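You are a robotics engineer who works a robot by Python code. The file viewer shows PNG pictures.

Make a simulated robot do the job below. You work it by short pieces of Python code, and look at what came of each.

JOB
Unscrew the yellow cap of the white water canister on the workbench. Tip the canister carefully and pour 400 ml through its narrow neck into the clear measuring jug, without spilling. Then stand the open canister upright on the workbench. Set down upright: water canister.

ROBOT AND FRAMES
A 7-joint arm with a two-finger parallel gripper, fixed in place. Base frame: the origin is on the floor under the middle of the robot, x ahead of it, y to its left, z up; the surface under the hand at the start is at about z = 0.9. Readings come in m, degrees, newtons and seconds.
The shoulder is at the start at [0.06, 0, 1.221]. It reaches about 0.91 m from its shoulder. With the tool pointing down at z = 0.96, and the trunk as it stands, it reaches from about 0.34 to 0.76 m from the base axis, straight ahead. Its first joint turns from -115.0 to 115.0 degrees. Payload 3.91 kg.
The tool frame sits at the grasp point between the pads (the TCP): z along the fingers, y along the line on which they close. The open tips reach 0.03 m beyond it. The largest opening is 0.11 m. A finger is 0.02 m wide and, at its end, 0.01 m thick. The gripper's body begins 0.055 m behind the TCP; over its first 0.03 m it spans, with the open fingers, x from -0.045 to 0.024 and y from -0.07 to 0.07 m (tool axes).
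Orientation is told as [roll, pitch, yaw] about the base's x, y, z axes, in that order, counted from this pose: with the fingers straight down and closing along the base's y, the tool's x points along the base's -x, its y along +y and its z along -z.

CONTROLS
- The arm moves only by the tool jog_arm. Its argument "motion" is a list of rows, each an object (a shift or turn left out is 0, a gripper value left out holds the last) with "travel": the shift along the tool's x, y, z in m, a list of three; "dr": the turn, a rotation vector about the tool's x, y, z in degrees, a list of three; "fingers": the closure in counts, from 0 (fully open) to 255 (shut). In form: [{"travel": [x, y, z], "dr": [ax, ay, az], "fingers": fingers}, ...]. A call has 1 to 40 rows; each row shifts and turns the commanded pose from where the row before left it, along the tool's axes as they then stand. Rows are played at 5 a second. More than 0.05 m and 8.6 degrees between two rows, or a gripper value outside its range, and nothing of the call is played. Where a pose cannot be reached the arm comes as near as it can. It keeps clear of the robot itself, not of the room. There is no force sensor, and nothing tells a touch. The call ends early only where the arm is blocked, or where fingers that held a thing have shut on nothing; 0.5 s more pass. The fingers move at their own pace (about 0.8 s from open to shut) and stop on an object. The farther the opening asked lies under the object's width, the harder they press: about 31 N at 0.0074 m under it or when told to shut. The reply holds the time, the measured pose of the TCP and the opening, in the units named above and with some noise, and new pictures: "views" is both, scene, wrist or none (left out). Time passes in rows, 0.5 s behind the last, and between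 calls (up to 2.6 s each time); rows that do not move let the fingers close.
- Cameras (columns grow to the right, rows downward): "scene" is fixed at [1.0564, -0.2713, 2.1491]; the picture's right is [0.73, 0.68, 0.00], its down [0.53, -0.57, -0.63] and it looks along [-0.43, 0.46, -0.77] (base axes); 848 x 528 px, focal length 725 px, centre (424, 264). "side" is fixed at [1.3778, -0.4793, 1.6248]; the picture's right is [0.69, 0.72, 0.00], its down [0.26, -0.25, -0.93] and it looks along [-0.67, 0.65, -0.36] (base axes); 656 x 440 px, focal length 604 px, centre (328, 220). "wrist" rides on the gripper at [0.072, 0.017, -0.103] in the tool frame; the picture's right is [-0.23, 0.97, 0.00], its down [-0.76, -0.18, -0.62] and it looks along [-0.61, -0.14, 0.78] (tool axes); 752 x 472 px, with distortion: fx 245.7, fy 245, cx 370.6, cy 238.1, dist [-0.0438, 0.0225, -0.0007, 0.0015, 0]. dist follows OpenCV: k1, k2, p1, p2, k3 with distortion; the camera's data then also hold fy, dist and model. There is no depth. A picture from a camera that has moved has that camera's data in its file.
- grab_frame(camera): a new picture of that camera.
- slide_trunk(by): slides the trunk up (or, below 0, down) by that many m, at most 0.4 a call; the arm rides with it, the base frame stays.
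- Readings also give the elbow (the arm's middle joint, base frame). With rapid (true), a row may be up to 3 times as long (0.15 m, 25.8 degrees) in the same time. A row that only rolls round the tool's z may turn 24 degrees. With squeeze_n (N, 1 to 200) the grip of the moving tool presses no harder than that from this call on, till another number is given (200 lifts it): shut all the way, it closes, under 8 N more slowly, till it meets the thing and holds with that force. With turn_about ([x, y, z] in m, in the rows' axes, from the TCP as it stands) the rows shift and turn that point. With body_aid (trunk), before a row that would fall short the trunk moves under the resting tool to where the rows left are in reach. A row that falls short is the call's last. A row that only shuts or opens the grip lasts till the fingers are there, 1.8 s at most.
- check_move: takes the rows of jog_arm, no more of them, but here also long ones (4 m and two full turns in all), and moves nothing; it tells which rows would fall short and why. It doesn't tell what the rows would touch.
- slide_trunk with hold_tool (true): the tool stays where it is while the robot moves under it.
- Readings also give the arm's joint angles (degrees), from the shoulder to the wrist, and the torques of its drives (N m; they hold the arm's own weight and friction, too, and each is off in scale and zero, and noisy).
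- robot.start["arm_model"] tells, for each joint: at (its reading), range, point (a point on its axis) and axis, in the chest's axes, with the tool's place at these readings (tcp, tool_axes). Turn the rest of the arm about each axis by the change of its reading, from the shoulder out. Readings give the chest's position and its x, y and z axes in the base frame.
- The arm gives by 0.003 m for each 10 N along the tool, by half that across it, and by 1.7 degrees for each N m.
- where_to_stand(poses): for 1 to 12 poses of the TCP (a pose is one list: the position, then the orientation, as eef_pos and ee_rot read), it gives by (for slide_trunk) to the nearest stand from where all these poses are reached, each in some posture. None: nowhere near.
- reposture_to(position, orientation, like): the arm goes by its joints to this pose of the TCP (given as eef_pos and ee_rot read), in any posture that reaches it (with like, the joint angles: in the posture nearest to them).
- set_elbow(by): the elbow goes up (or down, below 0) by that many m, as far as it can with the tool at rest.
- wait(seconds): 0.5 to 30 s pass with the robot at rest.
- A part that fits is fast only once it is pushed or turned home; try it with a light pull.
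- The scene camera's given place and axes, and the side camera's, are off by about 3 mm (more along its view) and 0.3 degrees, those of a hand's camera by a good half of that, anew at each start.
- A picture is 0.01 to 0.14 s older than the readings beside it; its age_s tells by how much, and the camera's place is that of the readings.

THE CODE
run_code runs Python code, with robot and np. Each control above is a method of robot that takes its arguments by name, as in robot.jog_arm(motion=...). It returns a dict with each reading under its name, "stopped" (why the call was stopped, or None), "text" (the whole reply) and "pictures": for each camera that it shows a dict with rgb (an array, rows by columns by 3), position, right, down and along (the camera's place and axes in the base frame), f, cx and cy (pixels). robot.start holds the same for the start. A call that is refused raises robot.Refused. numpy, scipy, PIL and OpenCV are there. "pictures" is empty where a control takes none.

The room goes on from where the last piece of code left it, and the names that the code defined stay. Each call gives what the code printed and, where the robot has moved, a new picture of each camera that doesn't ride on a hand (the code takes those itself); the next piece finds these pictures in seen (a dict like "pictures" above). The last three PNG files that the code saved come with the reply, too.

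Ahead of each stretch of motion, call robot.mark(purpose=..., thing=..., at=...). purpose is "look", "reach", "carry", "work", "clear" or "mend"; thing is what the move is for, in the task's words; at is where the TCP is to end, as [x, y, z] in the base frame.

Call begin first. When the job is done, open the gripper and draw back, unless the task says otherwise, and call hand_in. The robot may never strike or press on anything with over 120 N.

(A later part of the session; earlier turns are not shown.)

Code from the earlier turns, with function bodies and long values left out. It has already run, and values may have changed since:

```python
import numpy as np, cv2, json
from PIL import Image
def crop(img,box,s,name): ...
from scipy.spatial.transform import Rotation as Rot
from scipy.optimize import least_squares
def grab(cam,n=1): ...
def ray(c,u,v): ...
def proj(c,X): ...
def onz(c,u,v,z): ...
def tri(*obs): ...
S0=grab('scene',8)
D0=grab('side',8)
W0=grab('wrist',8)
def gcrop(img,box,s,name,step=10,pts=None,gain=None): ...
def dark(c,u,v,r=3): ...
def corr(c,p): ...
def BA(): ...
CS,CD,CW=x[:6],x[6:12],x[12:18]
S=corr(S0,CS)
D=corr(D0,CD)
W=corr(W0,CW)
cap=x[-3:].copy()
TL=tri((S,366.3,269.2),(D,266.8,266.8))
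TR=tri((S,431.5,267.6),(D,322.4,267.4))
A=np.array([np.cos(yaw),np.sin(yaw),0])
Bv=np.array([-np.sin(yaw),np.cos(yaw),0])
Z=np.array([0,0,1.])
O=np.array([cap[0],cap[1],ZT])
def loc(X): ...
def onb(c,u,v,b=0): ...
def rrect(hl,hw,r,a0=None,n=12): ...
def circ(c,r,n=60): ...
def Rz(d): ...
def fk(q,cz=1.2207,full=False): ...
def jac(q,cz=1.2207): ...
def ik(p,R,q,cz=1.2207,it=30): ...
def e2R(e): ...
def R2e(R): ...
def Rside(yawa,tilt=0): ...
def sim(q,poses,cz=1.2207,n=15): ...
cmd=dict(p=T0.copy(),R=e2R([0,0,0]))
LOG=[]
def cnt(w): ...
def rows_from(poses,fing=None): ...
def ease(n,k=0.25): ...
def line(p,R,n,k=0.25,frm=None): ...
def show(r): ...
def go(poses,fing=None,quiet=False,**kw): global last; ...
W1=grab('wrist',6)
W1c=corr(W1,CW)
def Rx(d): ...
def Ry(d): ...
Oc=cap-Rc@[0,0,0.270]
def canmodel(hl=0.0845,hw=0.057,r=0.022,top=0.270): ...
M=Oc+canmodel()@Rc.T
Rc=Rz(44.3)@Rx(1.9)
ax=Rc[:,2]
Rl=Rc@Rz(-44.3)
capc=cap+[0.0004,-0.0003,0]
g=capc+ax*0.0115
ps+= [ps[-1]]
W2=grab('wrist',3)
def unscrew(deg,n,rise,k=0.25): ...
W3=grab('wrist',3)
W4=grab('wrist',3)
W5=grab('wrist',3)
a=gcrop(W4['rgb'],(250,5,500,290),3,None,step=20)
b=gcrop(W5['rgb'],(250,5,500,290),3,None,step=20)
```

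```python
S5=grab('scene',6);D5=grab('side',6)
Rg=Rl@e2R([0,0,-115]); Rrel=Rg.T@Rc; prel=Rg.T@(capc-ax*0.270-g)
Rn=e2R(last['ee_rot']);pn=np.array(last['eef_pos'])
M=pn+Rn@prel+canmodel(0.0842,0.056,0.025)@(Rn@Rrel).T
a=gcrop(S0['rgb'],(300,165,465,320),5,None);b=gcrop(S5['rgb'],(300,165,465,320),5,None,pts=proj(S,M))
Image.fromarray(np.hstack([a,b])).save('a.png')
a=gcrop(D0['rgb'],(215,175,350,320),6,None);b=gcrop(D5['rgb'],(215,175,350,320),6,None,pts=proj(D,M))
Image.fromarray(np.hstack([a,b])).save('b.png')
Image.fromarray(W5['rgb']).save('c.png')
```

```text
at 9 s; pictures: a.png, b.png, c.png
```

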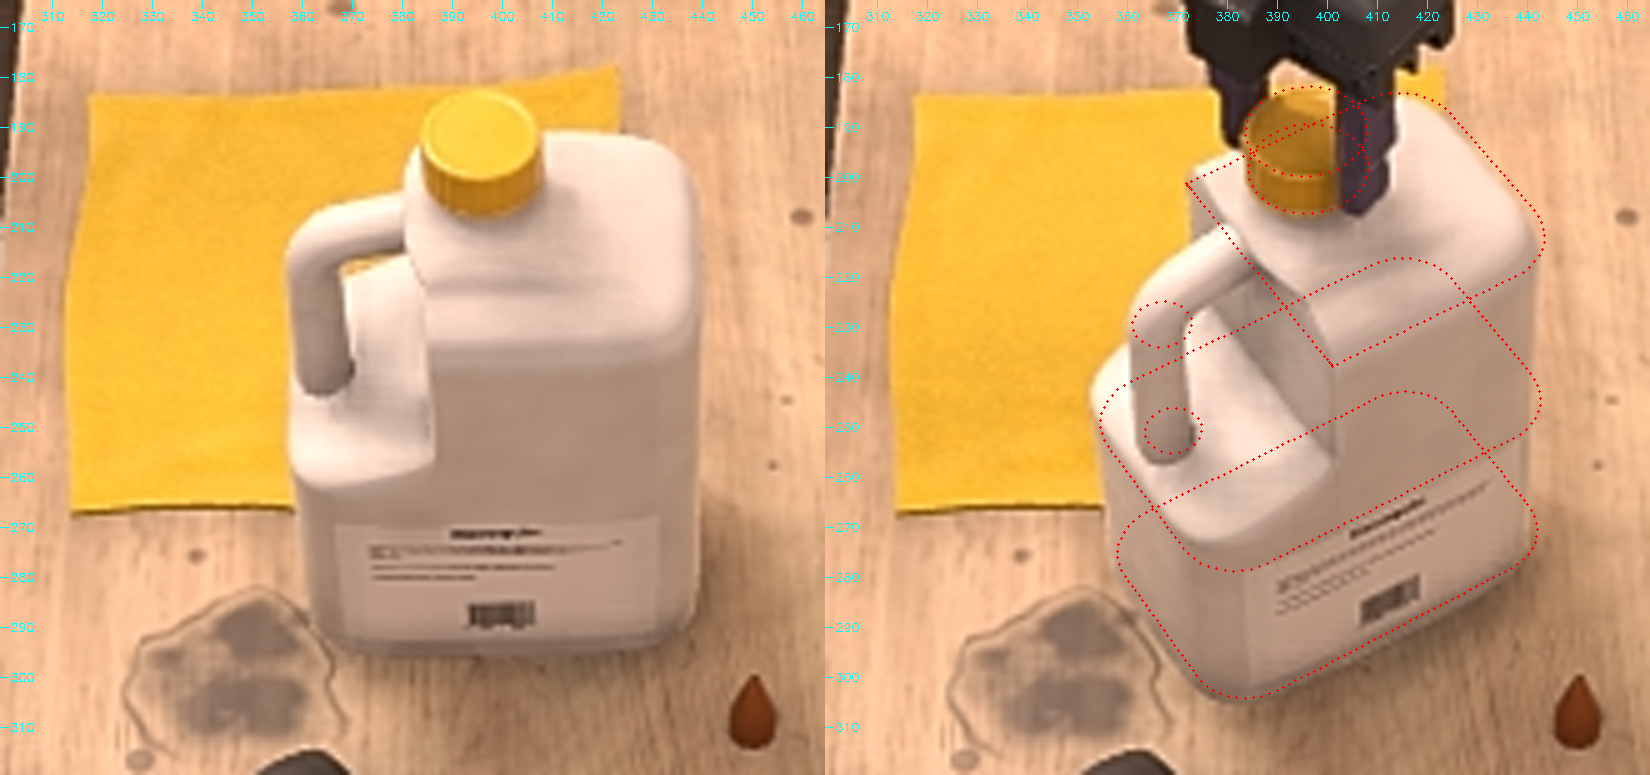

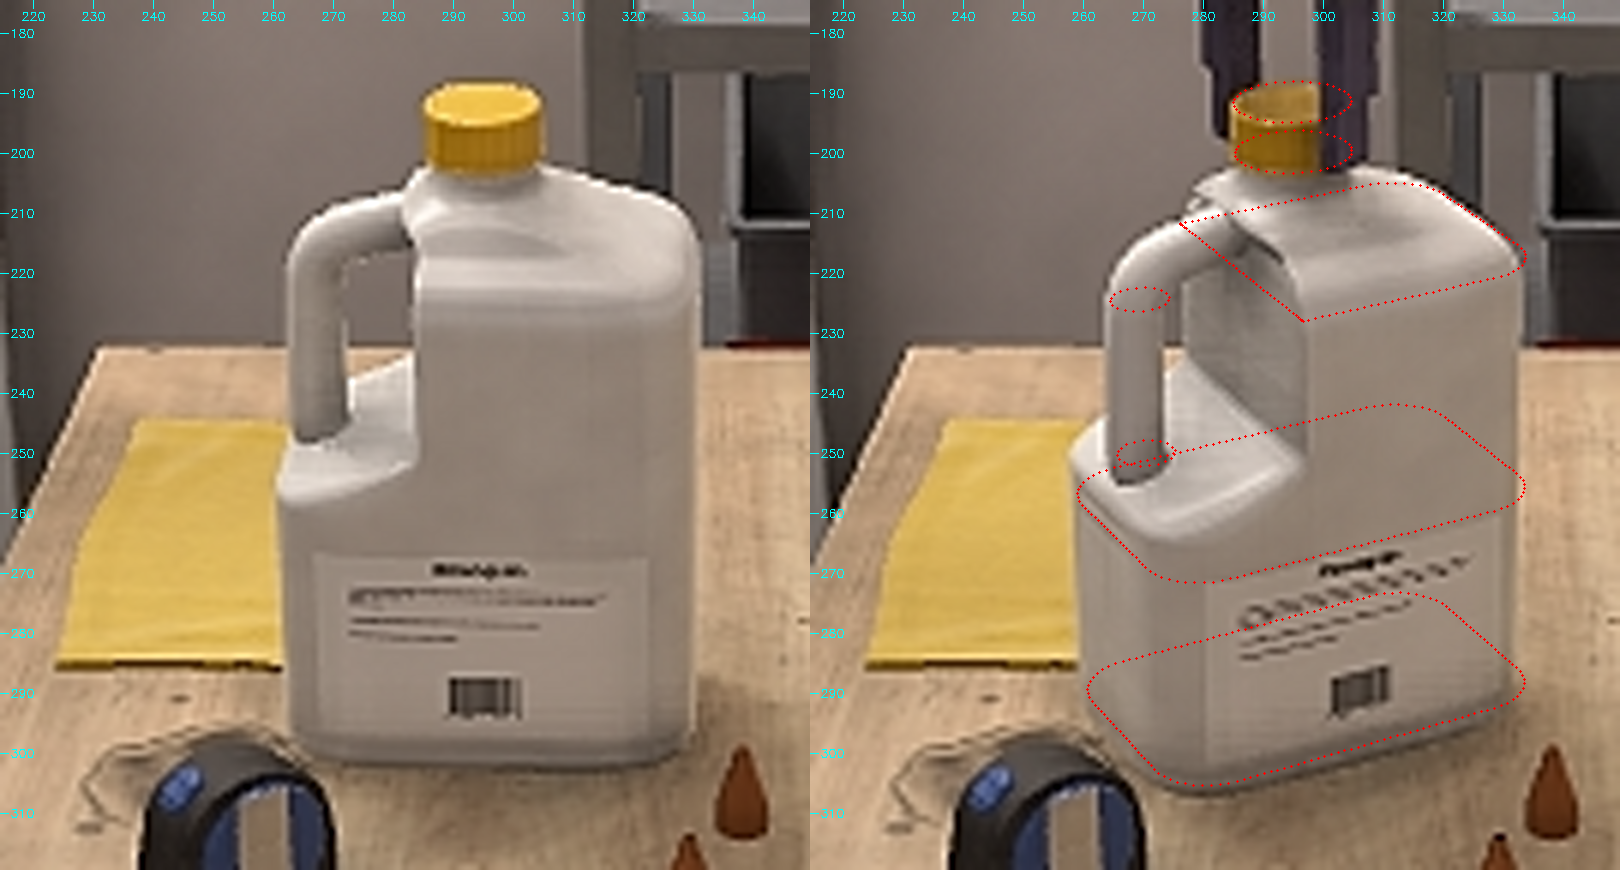

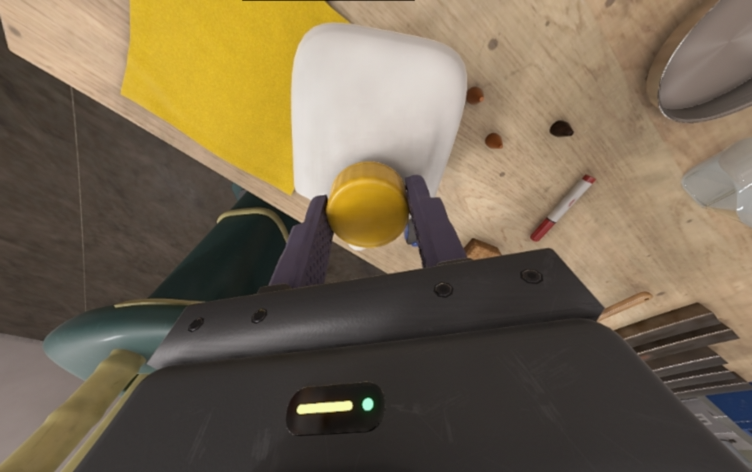

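```python
Rc2=Rz(44.3);Oc2=O+A*-0.012+Bv*-0.038;Oc2[2]=0.8992
Rg2=Rc2@Rrel.T; g2=Oc2-Rg2@prel; print(g2,R2e(Rg2))
robot.mark(purpose='mend',thing='water canister',at=g2.tolist())
up=line(cmd['p']+[0,0,0.022],cmd['R'],3)
ps=up+line(g2+[0,0,0.014],Rg2,7,frm=up[-1])
go(ps)
W6=grab('wrist',3)
gcrop(W6['rgb'],(250,5,500,290),3,'a.png',step=20);
```

```text
[0.3672 0.3683 1.1807] [   0.    0. -115.]
t 11.8 pos [0.3665, 0.3693, 1.1994] rot [-1.1, 0.7, -115.1] w 0.0403 stopped None
  q [-68.5, 27.9, -26.1, 99.4, 15.9, 55.9, 151.3] tau [1.71, -15.51, -1.57, -4.02, -0.6, -0.58, -0.01] chest 1.2206
  err [-0.0007  0.001   0.0047] [1.1  0.7  0.09]
at 12 s; pictures: scene, side, a.png
```

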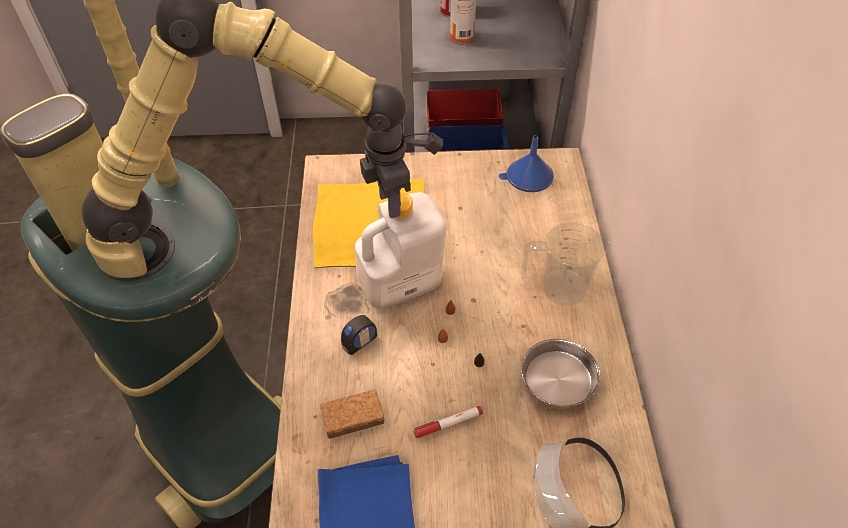

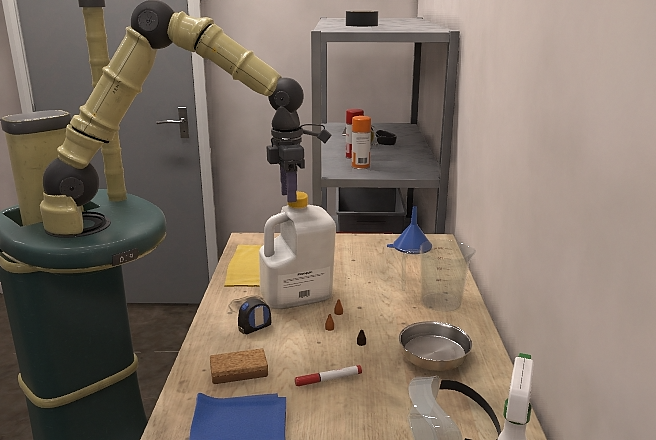

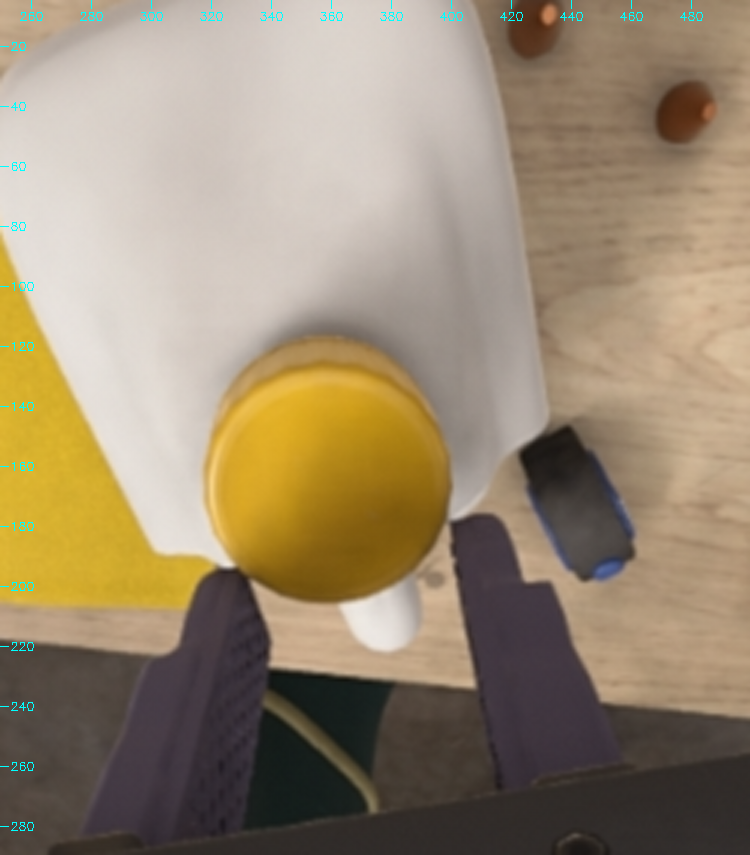

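```python
S6=grab('scene',6);D6=grab('side',6);W6=grab('wrist',4)
gcrop(S6['rgb'],(335,165,470,320),7,'a.png')
gcrop(D6['rgb'],(240,165,355,320),7,'b.png')
gcrop(W6['rgb'],(200,0,520,260),4,'c.png',step=20);
print(last['text'])
```

```text
t: 11.8
eef_pos: [0.3665, 0.3693, 1.1994]
ee_rot: [-1.1, 0.7, -115.1]
width: 0.0403
joint angles: [-68.5, 27.9, -26.1, 99.4, 15.9, 55.9, 151.3]
joint torques: [1.71, -15.51, -1.57, -4.02, -0.6, -0.58, -0.01]
elbow: [0.153, 0.1918, 1.5515]
joints allow a turn about the tool's z of: [60.0, -360.0]
trunk travel left (down, up): [-0.806, 0.184]
chest position: [-0.0012, 0.0, 1.2206]
chest axes: [[1.0, 0.0002, 0.0004], [-0.0002, 1.0, 0.0], [-0.0004, 0.0, 1.0]]
at 12 s; pictures: a.png, b.png, c.png
```

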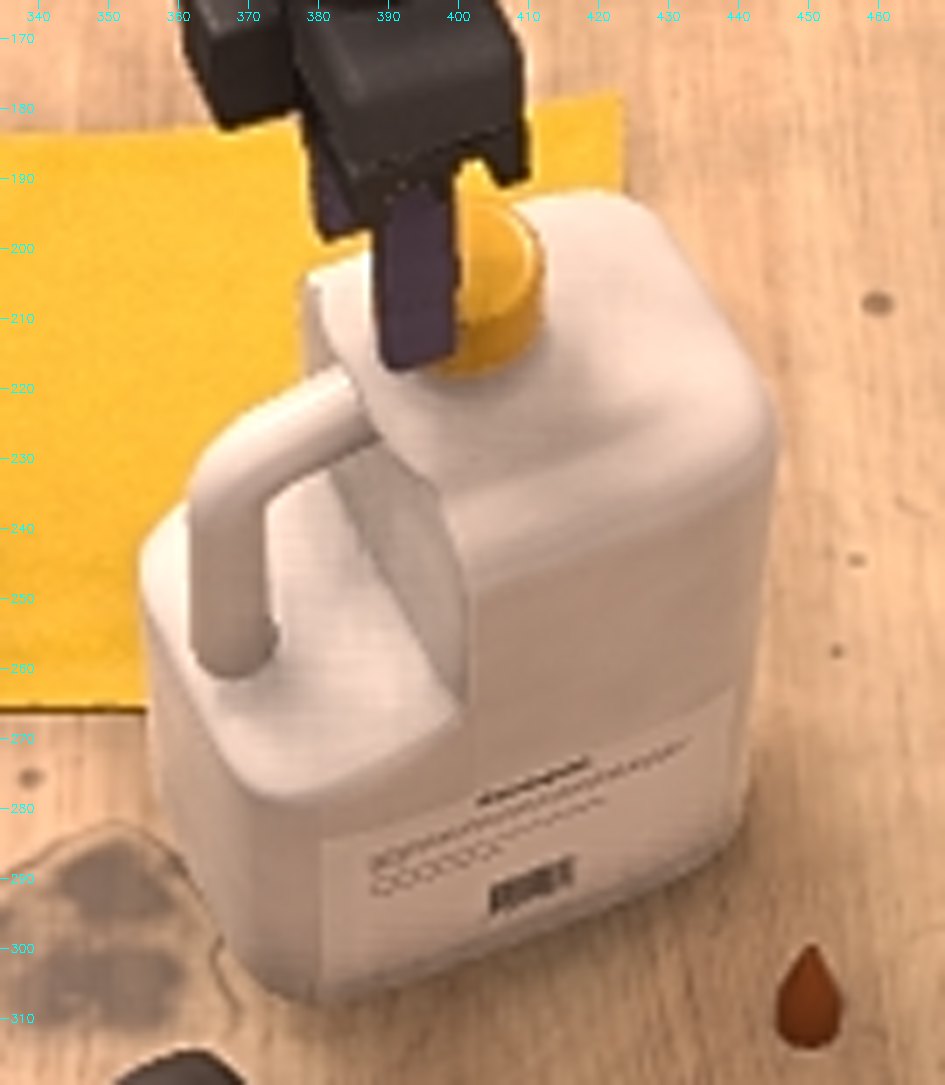

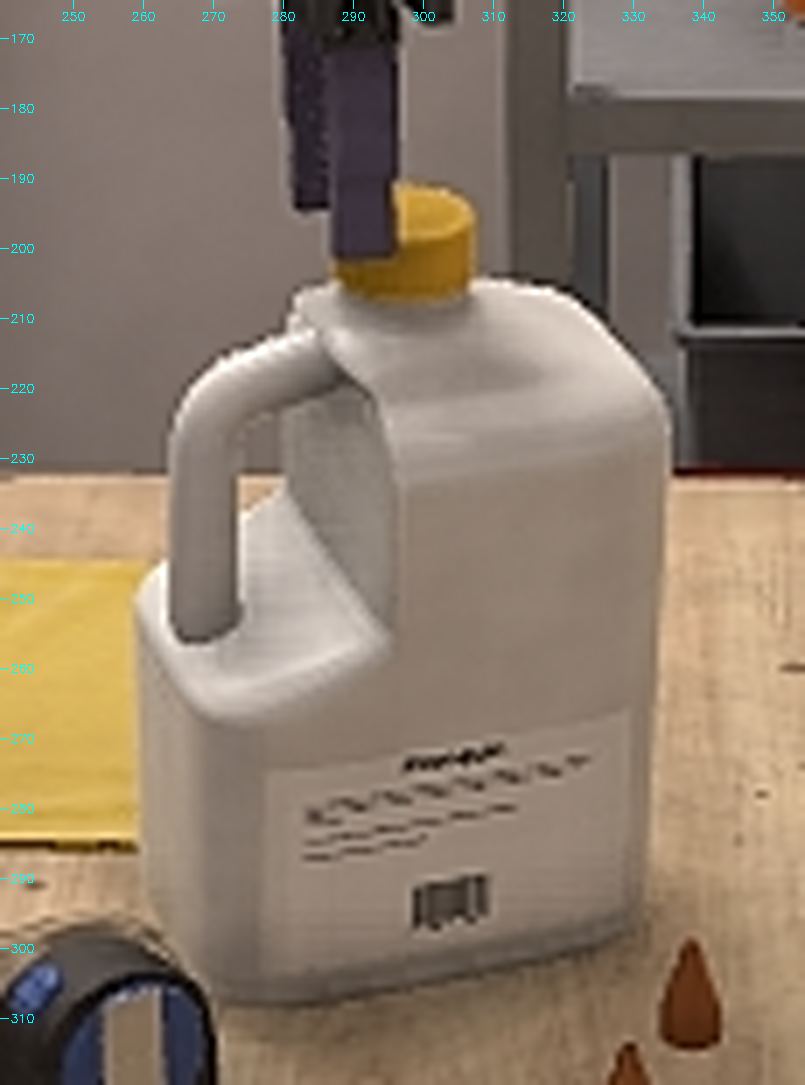

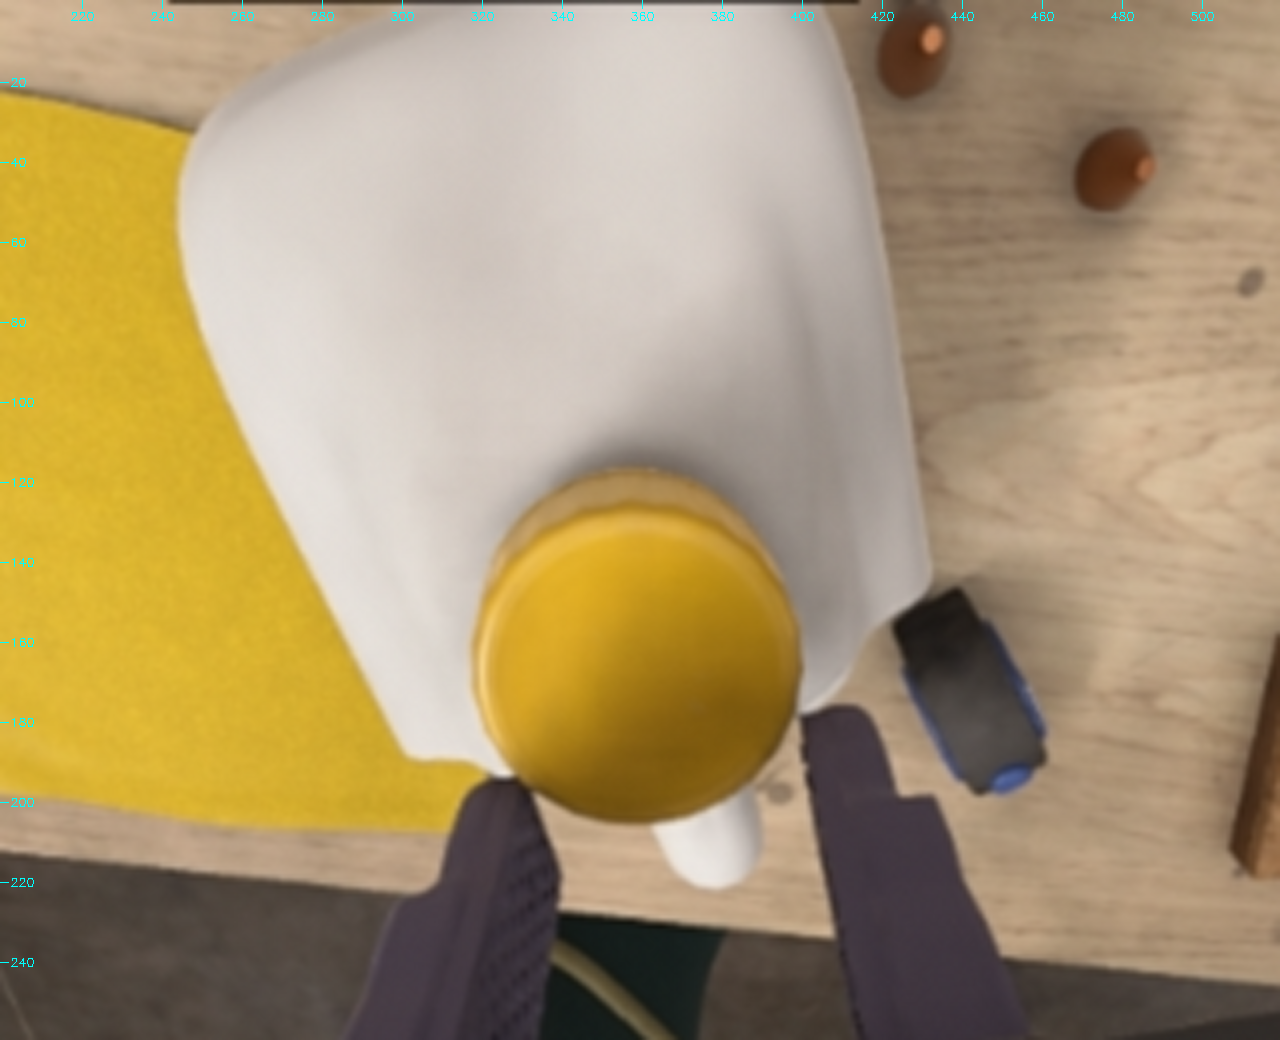

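```python
W6c=corr(W6,CW)
# label points in the canister frame from the start pose
Rc0=Rz(44.3)@Rx(1.9);Oc0=cap-Rc0@[0,0,0.270]
def l0(X): return Rc0.T@(X-Oc0)
F=dict(TL=l0(TL[0]),TR=l0(TR[0]),bar=l0(tri((S,399.8,287.4),(D,295.2,290.7))[0]),cap=np.array([0,0,.27]));print(F)
def fitcan(obs,R0,O0):
    def res(x):
        R=Rot.from_rotvec(x[3:]).as_matrix()@R0
        return np.concatenate([proj(c,x[:3]+R@X)[0]-uv for c,X,uv in obs])
    s=least_squares(res,np.r_[O0,0,0,0],x_scale=0.01);R=Rot.from_rotvec(s.x[3:]).as_matrix()@R0
    print('res',s.fun.round(1));print('O',s.x[:3],'yaw,pitch,roll',Rot.from_matrix(R).as_euler('ZYX',degrees=True),'cap',s.x[:3]+R@F['cap']);return s.x[:3],R
Oc6,Rc6=fitcan([(S,F['TL'],(380.4,284)),(S,F['TR'],(439.3,262.5)),(S,F['bar'],(410.5,291)),(D,F['TL'],(277.6,274.6)),(D,F['TR'],(329.4,265.6)),(D,F['bar'],(303.8,293.3)),(W6c,F['cap'],(358.7,168)),(D,F['cap'],(297.3,195.2))],Rc0,Oc0)
M=Oc6+canmodel(0.0842,0.056,0.025)@Rc6.T
a=gcrop(S6['rgb'],(335,165,470,320),5,None,pts=proj(S,M));b=gcrop(D6['rgb'],(240,165,355,320),5,None,pts=proj(D,M))
Image.fromarray(np.hstack([a,b])).save('a.png')
gcrop(W6['rgb'],(200,0,520,260),3,'c.png',step=20,pts=proj(W6c,M));
ref=np.array([0.2,-19.4,-0.45,-5.9,0.25,-0.12,-0.08])
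for r in LOG:
    q=r['joint angles'];J=jac(q);w=np.linalg.lstsq(J.T,-(np.array(r['joint torques'])-ref),rcond=None)[0]
    print(r['t'],w.round(2),fk(q,r['chest position'][2])[0]-r['eef_pos'],r['chest position'])
print(robot.grab_frame(camera='side').keys())
```

```text
{'TL': array([-0.0662, -0.0556,  0.0996]), 'TR': array([ 0.0666, -0.0555,  0.1   ]), 'bar': array([ 0.0003, -0.0584,  0.0371]), 'cap': array([0.  , 0.  , 0.27])}
res [-0.2  0.6  0.3 -0.1 -0.3 -0.2 -0.5  0.2  0.6 -0.1  0.  -0.3 -0.1 -0.   0.1 -0.1]
O [0.3482 0.3991 0.9034] yaw,pitch,roll [68.3374  0.1781  5.6888] cap [0.3733 0.39   1.1721]
3.7 [-1.15 -0.38 -1.42  0.02 -0.36 -0.12] [-0.0001  0.0015  0.0007] [0.0005, 0.0004, 1.2207]
5.9 [ 0.47 -0.12  0.69  0.03  0.14  0.09] [ 0.0001 -0.0002  0.0005] [0.0004, 0.0003, 1.2207]
7.2 [ 0.64  1.04  0.48 -0.39  0.16 -0.18] [ 0.0006 -0.0004  0.001 ] [0.0001, 0.0001, 1.2207]
8.1 [-2.25  2.7  21.92 -1.03 -0.59 -0.52] [ 0.0012  0.0011 -0.0005] [-0.0007, -0.001, 1.2202]
9.2 [-0.76 -0.04 19.89 -0.5  -0.42 -0.71] [ 0.0004  0.0008 -0.0023] [-0.0006, -0.0011, 1.22]
11.8 [-3.05  1.04  8.02  0.39  0.39  0.1 ] [0.001  0.0002 0.0002] [-0.0012, 0.0, 1.2206]
dict_keys(['stopped', 'text', 'taken', 'pictures'])
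at 12 s; pictures: a.png, c.png
```

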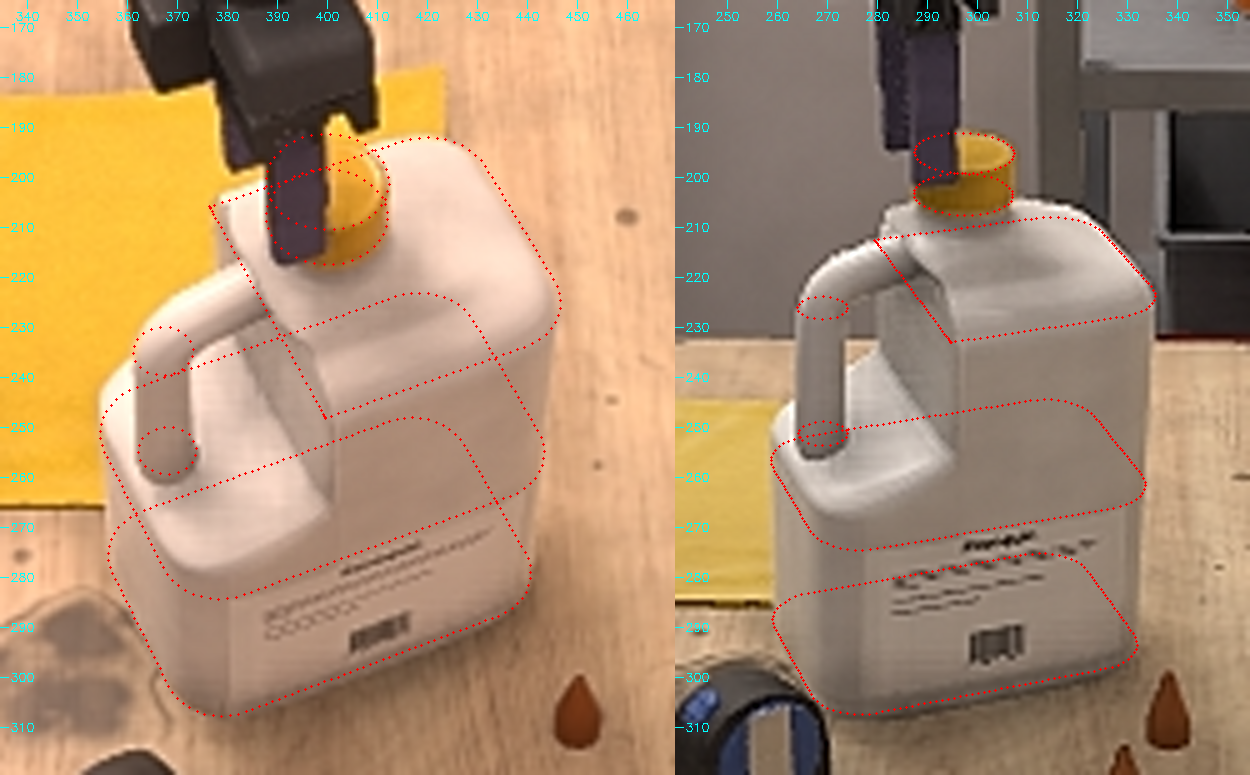

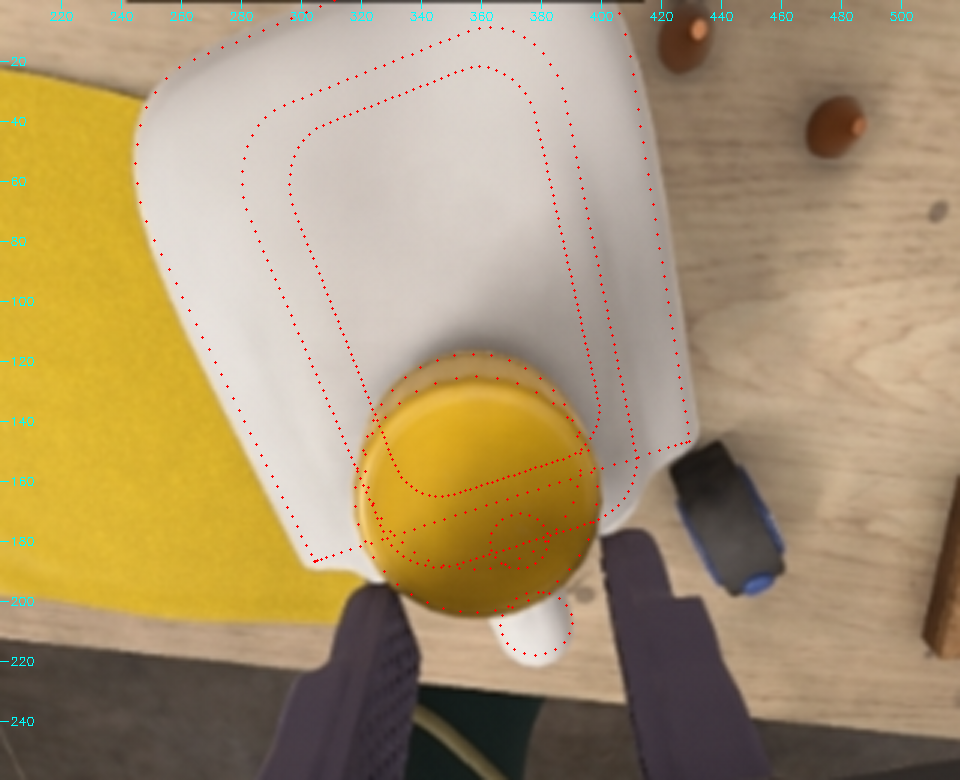

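```python
b6=Rz(68.3)[:,1];a6=Rz(68.3)[:,0]
capn=np.array([0.3733,0.39,1.171])+b6*0.020-a6*0.003
robot.mark(purpose='mend',thing='water canister',at=(capn+[0,0,0.036]).tolist())
p1=line(cmd['p']+b6*0.018+[0,0,0.002],cmd['R'],5)
p2=line(p1[-1][0]+[0,0,0.008]+b6*0.002,cmd['R'],3,frm=p1[-1])
p3=line(capn+[0,0,0.036],e2R([0,0,-100]),4,frm=p2[-1])
go(p1+p2+p3,[255]*4+[cnt(.04)]+[cnt(.05),cnt(.06),cnt(.07)]+[cnt(.07)]*4)
S7=grab('scene',6);D7=grab('side',6);W7=grab('wrist',4);W7c=corr(W7,CW)
gcrop(S7['rgb'],(335,165,470,320),7,'a.png')
gcrop(D7['rgb'],(240,165,355,320),7,'b.png')
gcrop(W7['rgb'],(220,0,520,260),4,'c.png',step=20);
```

```text
t 14.7 pos [0.3536, 0.3951, 1.2073] rot [0.1, -0.2, -99.9] w 0.0697 stopped None
  q [-69.4, 28.7, -22.7, 95.7, 12.3, 58.3, 142.4] tau [0.63, -18.92, -0.2, -6.52, 0.4, -0.15, -0.08] chest 1.2206
  err [-0.      0.0005  0.0003] [-0.1 -0.2 -0.1]
at 15 s; pictures: scene, side, a.png, b.png, c.png
```

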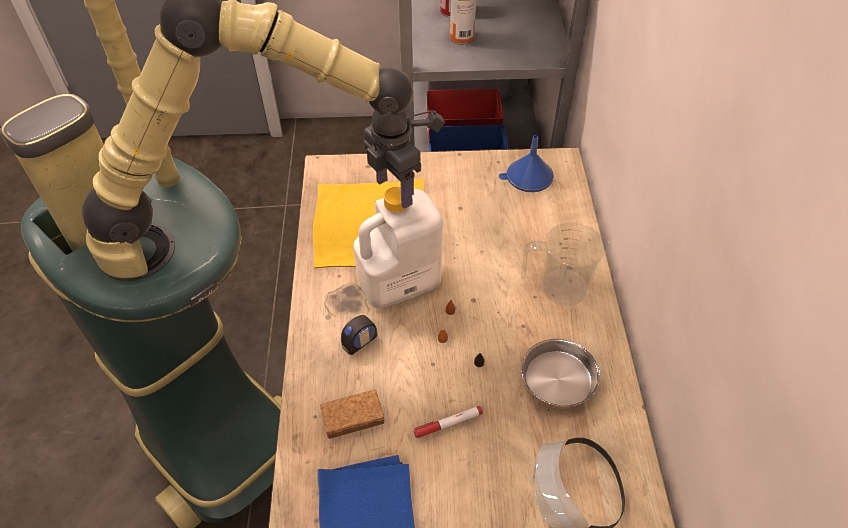

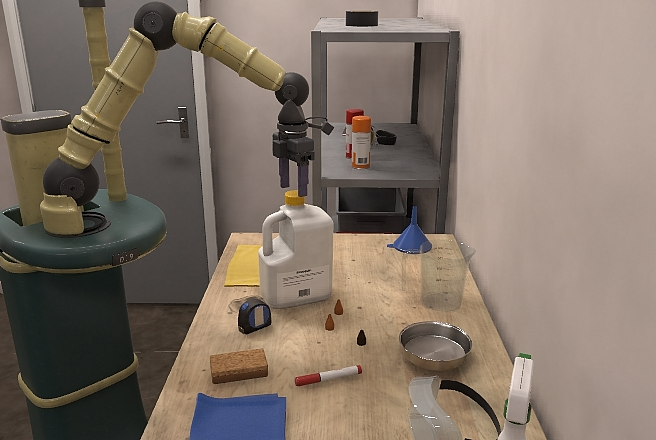

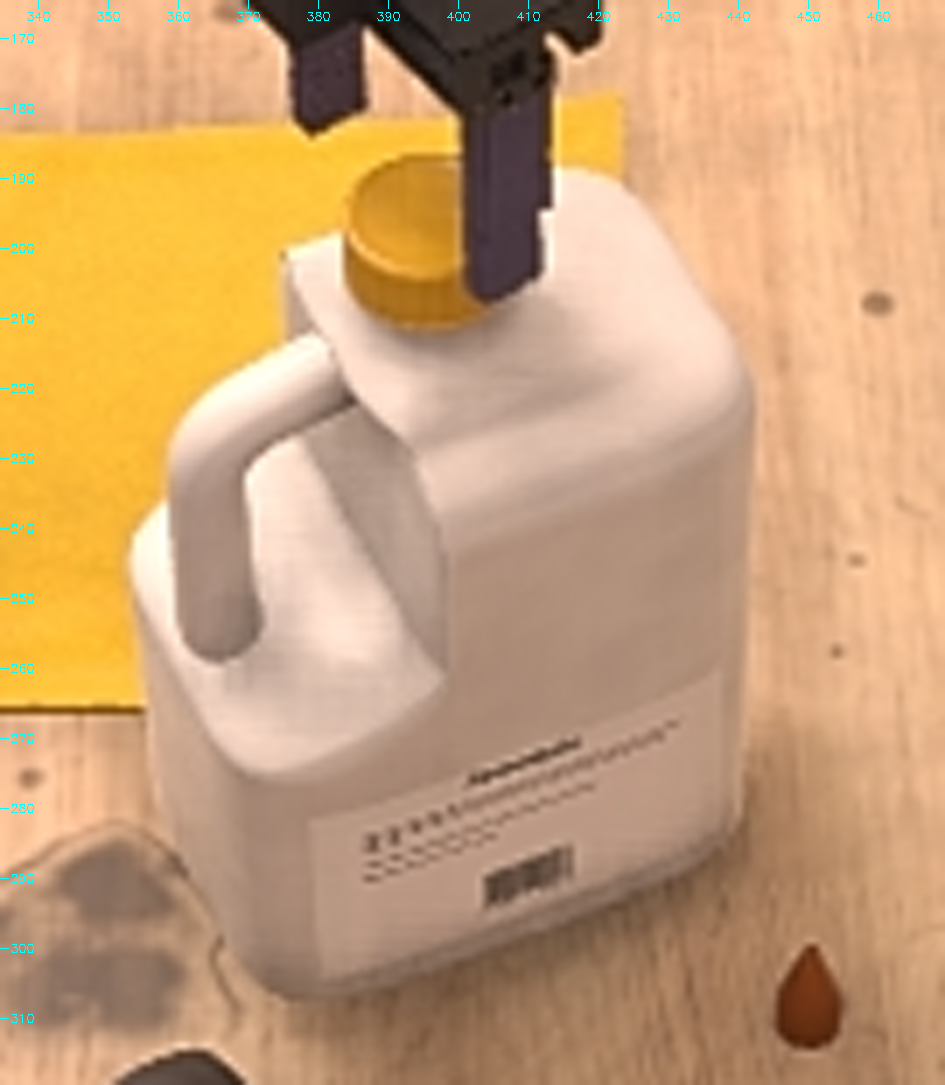

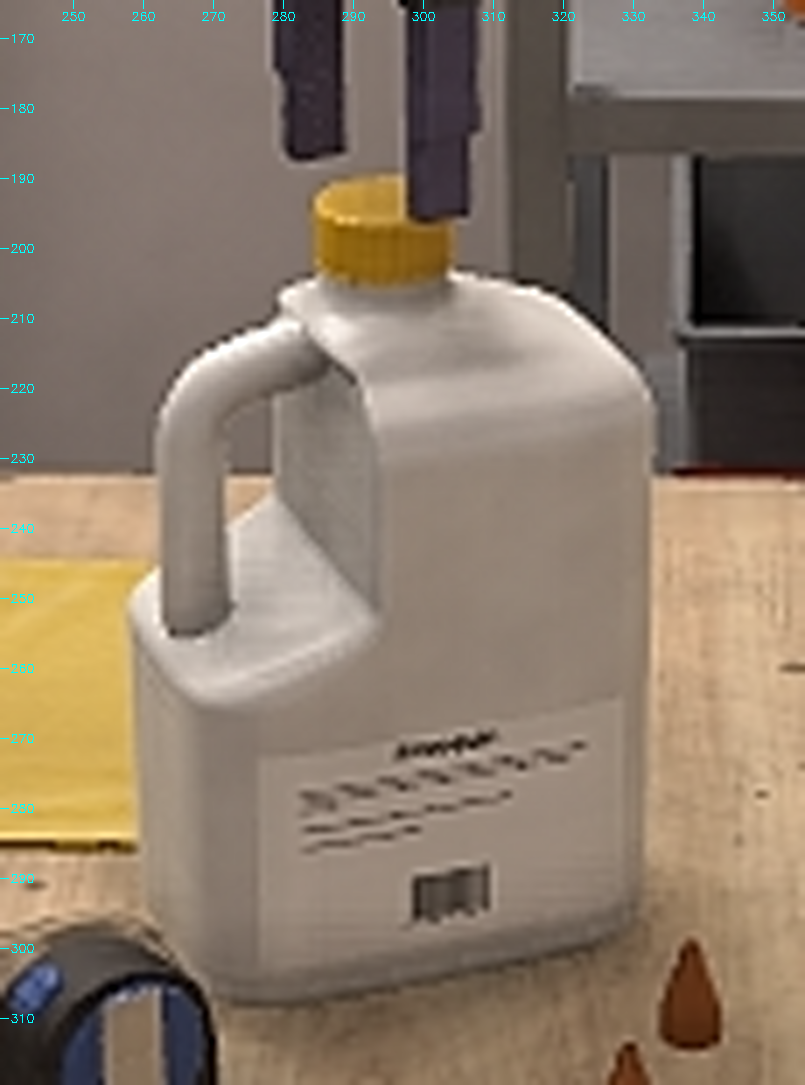

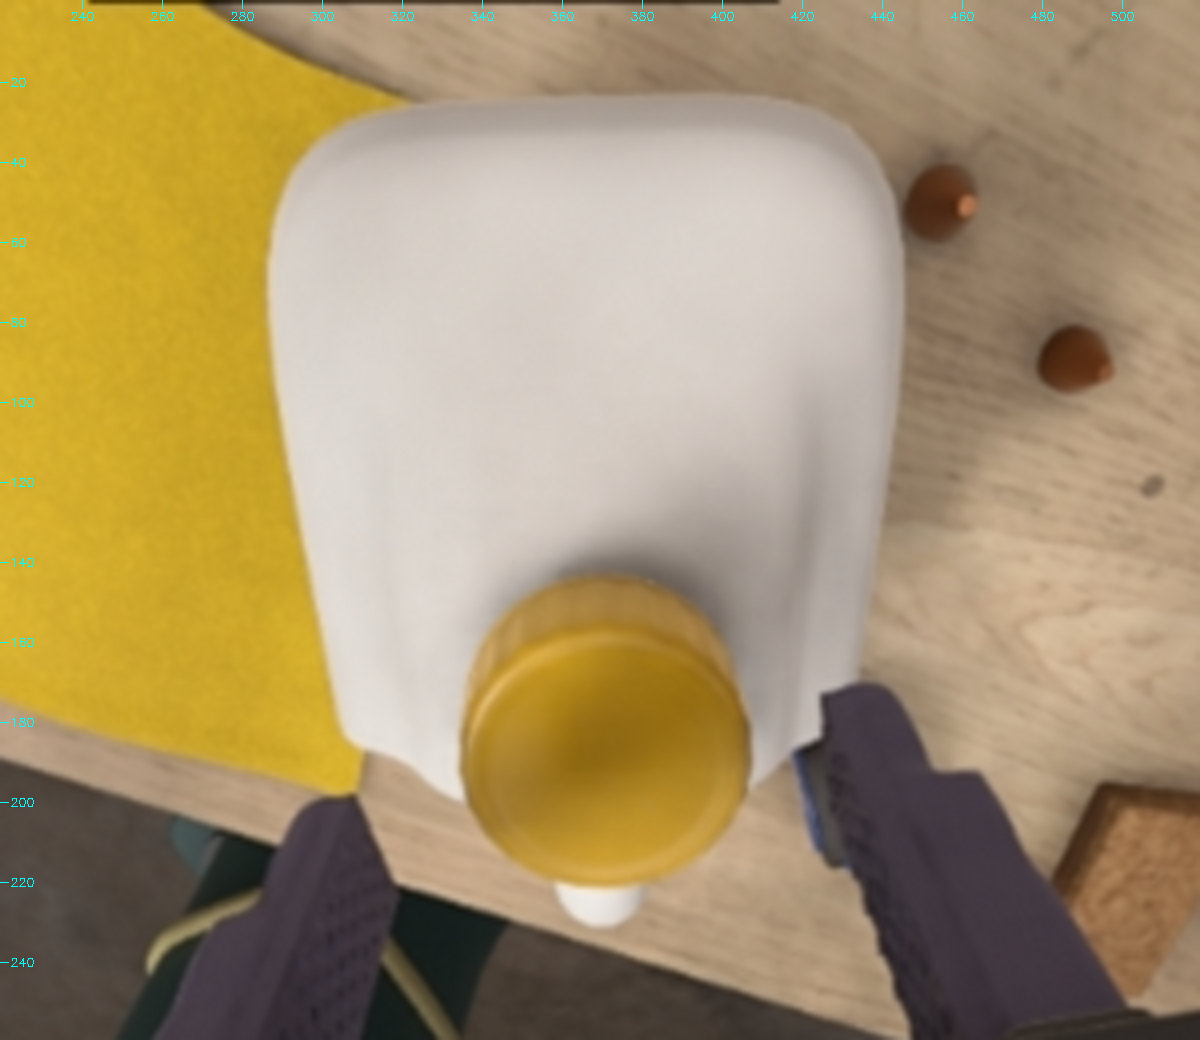

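```python
Oc7,Rc7=fitcan([(S,F['TL'],(378.8,281.3)),(S,F['TR'],(437.5,260.4)),(S,F['bar'],(410,289.8)),(D,F['TL'],(276.4,272.8)),(D,F['TR'],(328.2,263.8)),(D,F['bar'],(303.8,292.2)),(W7c,F['cap'],(371,189.7)),(D,F['cap'],(294.2,193.3)),(S,F['cap'],(395.6,195))],Rc0,Oc0)
cap7=Oc7+Rc7@F['cap'];ax=Rc7[:,2]
def align(v): 
    c=np.cross(Z,v);return Rot.from_rotvec(c/np.linalg.norm(c)*np.arcsin(np.linalg.norm(c))).as_matrix()
def wrench(r,ref):
    J=jac(r['joint angles']);return np.linalg.lstsq(J.T,-(np.array(r['joint torques'])-ref),rcond=None)[0].round(2)
g=cap7+ax*0.008
robot.mark(purpose='mend',thing='yellow cap',at=g.tolist())
ps=line(g,align(ax)@e2R([0,0,-94]),4);ps+=[ps[-1]]
r8=go(ps,[cnt(.07),cnt(.065),cnt(.06),cnt(.06),255]);print(wrench(r8,ref))
W8=grab('wrist',3)
r9=go(line(g+[0,0,0.006],cmd['R'],3));print(wrench(r9,ref))
W9=grab('wrist',3)
a=gcrop(W8['rgb'],(280,130,460,280),4,None,step=20);b=gcrop(W9['rgb'],(280,130,460,280),4,None,step=20)
Image.fromarray(np.hstack([a,b])).save('a.png')
```

```text
res [-0.2  0.5  0.7 -0.4 -0.4 -0.1 -0.4  0.3  0.7  0.1 -0.4 -0.1 -0.1  0.2  0.4  0.1  0.3  0.1]
O [0.3487 0.3991 0.9008] yaw,pitch,roll [67.8637  0.0653  1.6766] cap [0.3561 0.3964 1.1707]
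t 16.8 pos [0.3577, 0.3963, 1.1784] rot [-1.5, 0.3, -94.0] w 0.0466 stopped None
  q [-66.4, 31.0, -19.8, 97.0, 14.0, 55.1, 135.0] tau [0.71, -19.79, -0.14, -6.03, 0.35, -0.22, -0.1] chest 1.2206
  err [ 0.0014 -0.     -0.0003] [-0.11 -0.16 -0.  ]
[-0.7   0.67 -0.06 -0.54 -0.4  -0.17]
t 17.7 pos [0.3563, 0.3968, 1.1795] rot [-1.5, 0.2, -94.0] w 0.0466 stopped None
  q [-66.6, 30.8, -19.9, 96.8, 13.9, 55.4, 135.2] tau [-0.49, -26.48, -0.77, -9.1, 0.39, -0.03, -0.05] chest 1.2204
  err [-0.      0.0005 -0.0052] [-0.11 -0.26  0.  ]
[  3.08   1.65 -13.75  -0.38   0.53   0.04]
at 18 s; pictures: scene, side, a.png
```

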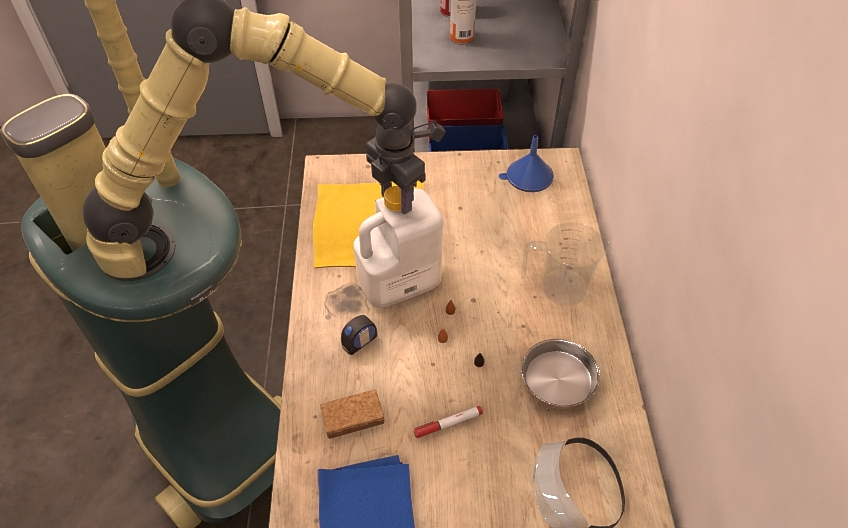

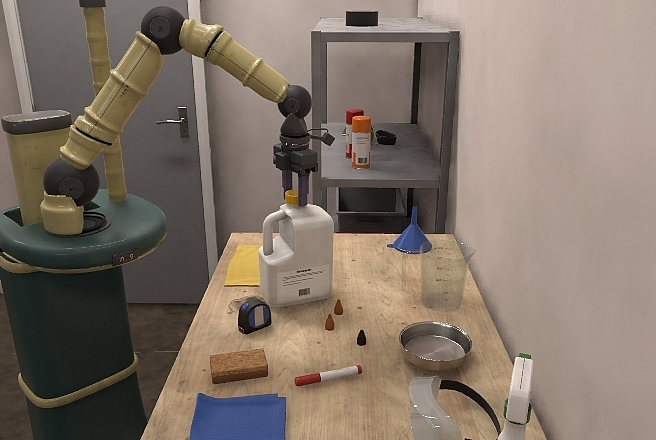

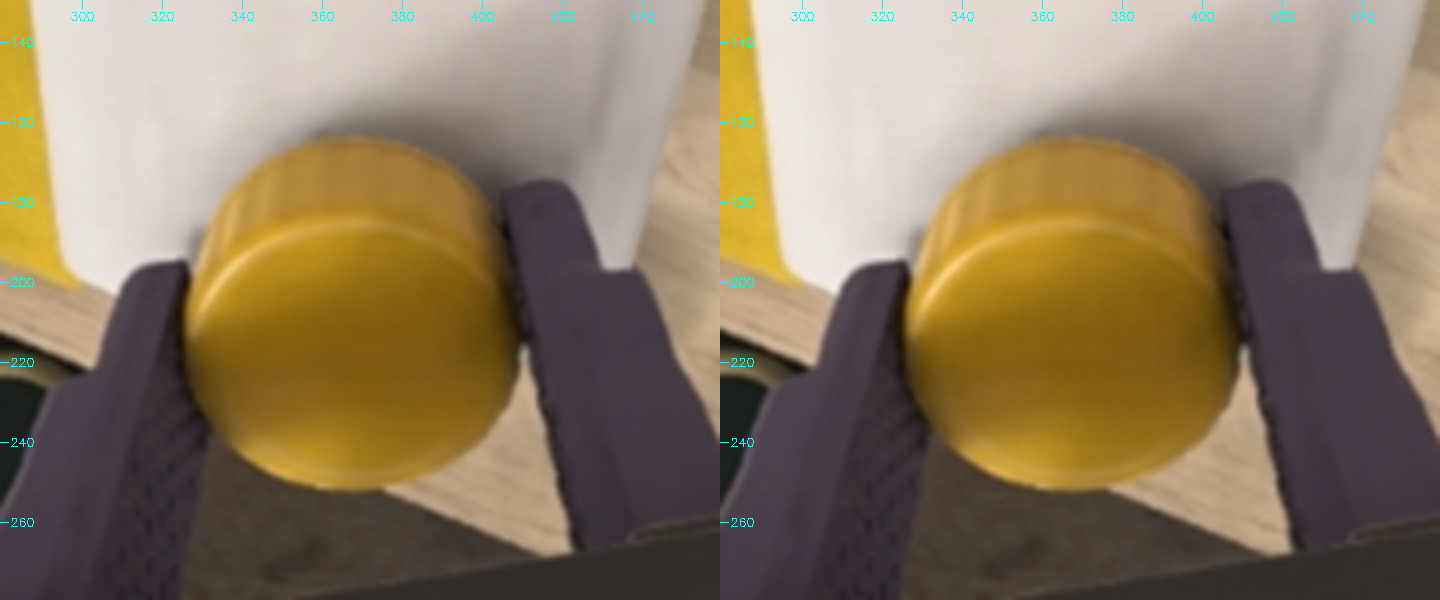

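```python
r10=go(line(g+[0,0,0.012],cmd['R'],4));print(wrench(r10,ref))
W10=grab('wrist',3)
a=gcrop(W9['rgb'],(280,130,460,280),4,None,step=20);b=gcrop(W10['rgb'],(280,130,460,280),4,None,step=20)
Image.fromarray(np.hstack([a,b])).save('a.png')
for r in (r8,r9,r10): print(fk(r['joint angles'],r['chest position'][2])[0])
```

```text
t 19.0 pos [0.3574, 0.396, 1.1903] rot [-1.5, 0.4, -94.0] w 0.0466 stopped None
  q [-66.7, 30.0, -20.1, 96.1, 13.5, 56.8, 135.5] tau [0.64, -25.27, -0.75, -9.43, 0.42, -0.05, -0.08] chest 1.2205
  err [ 0.0011 -0.0003 -0.0004] [-0.11 -0.06 -0.  ]
[ -1.47  -0.64 -12.25  -0.17  -0.65  -0.15]
[0.3567 0.3961 1.1782]
[0.3561 0.3969 1.1807]
[0.3562 0.3964 1.1911]
at 19 s; pictures: scene, side, a.png
```

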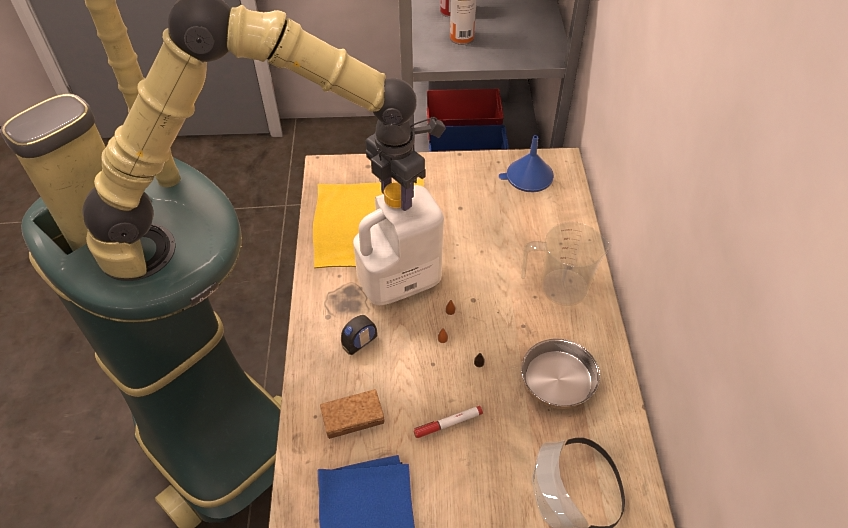

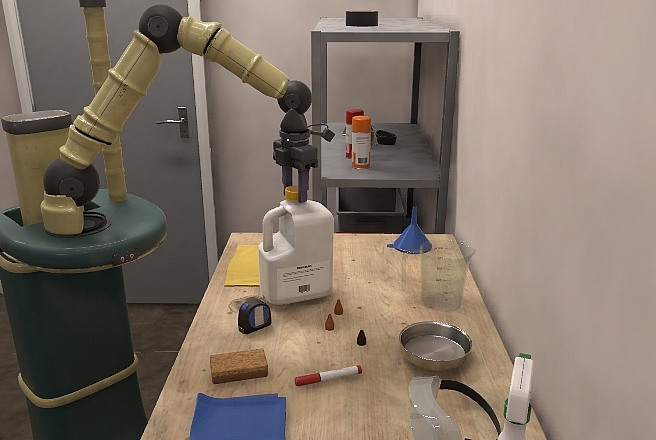

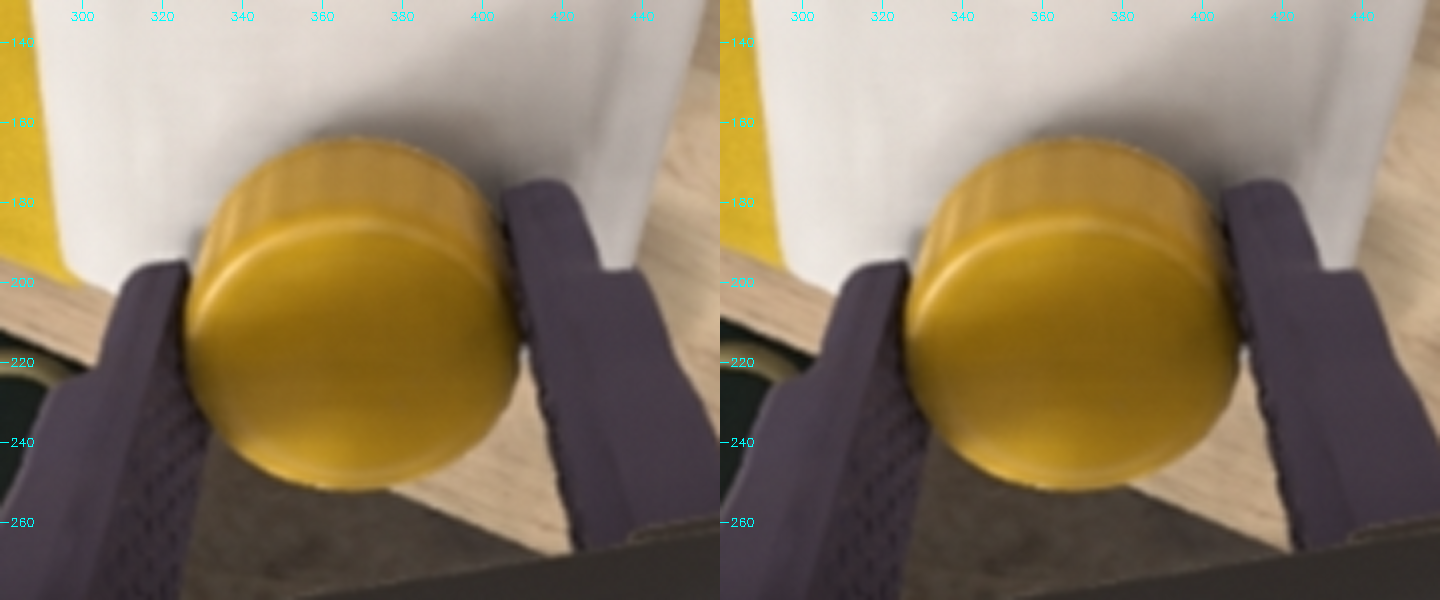

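```python
Rg=align(ax)@e2R([0,0,-94]);Rrel=Rg.T@Rc7;prel=Rg.T@(Oc7-g)
Rc2=Rz(42);Oc2=O+A*-0.008+Bv*-0.036;Oc2[2]=0.8992
Rg2=Rc2@Rrel.T; g2=Oc2-Rg2@prel; print(g2,R2e(Rg2))
robot.mark(purpose='mend',thing='water canister',at=g2.tolist())
r11=go(line(g2+[0,0,0.011],Rg2,9,0.4));print(wrench(r11,ref))
W11=grab('wrist',3)
a=gcrop(W10['rgb'],(250,5,500,290),3,None,step=20);b=gcrop(W11['rgb'],(250,5,500,290),3,None,step=20)
Image.fromarray(np.hstack([a,b])).save('a.png')
```

```text
[0.3686 0.3725 1.1772] [   0.        0.     -119.8628]
t 22.1 pos [0.369, 0.3712, 1.1883] rot [-0.1, -0.2, -119.9] w 0.0466 stopped None
  q [-71.0, 29.8, -29.3, 99.4, 17.3, 55.5, 154.8] tau [0.21, -23.96, -1.88, -9.08, 0.24, -0.22, 0.01] chest 1.2209
  err [ 0.0004 -0.0013  0.0001] [ 0.1  -0.2   0.04]
[ -0.91  -1.25 -10.95   0.45   0.12   0.21]
at 23 s; pictures: scene, side, a.png
```

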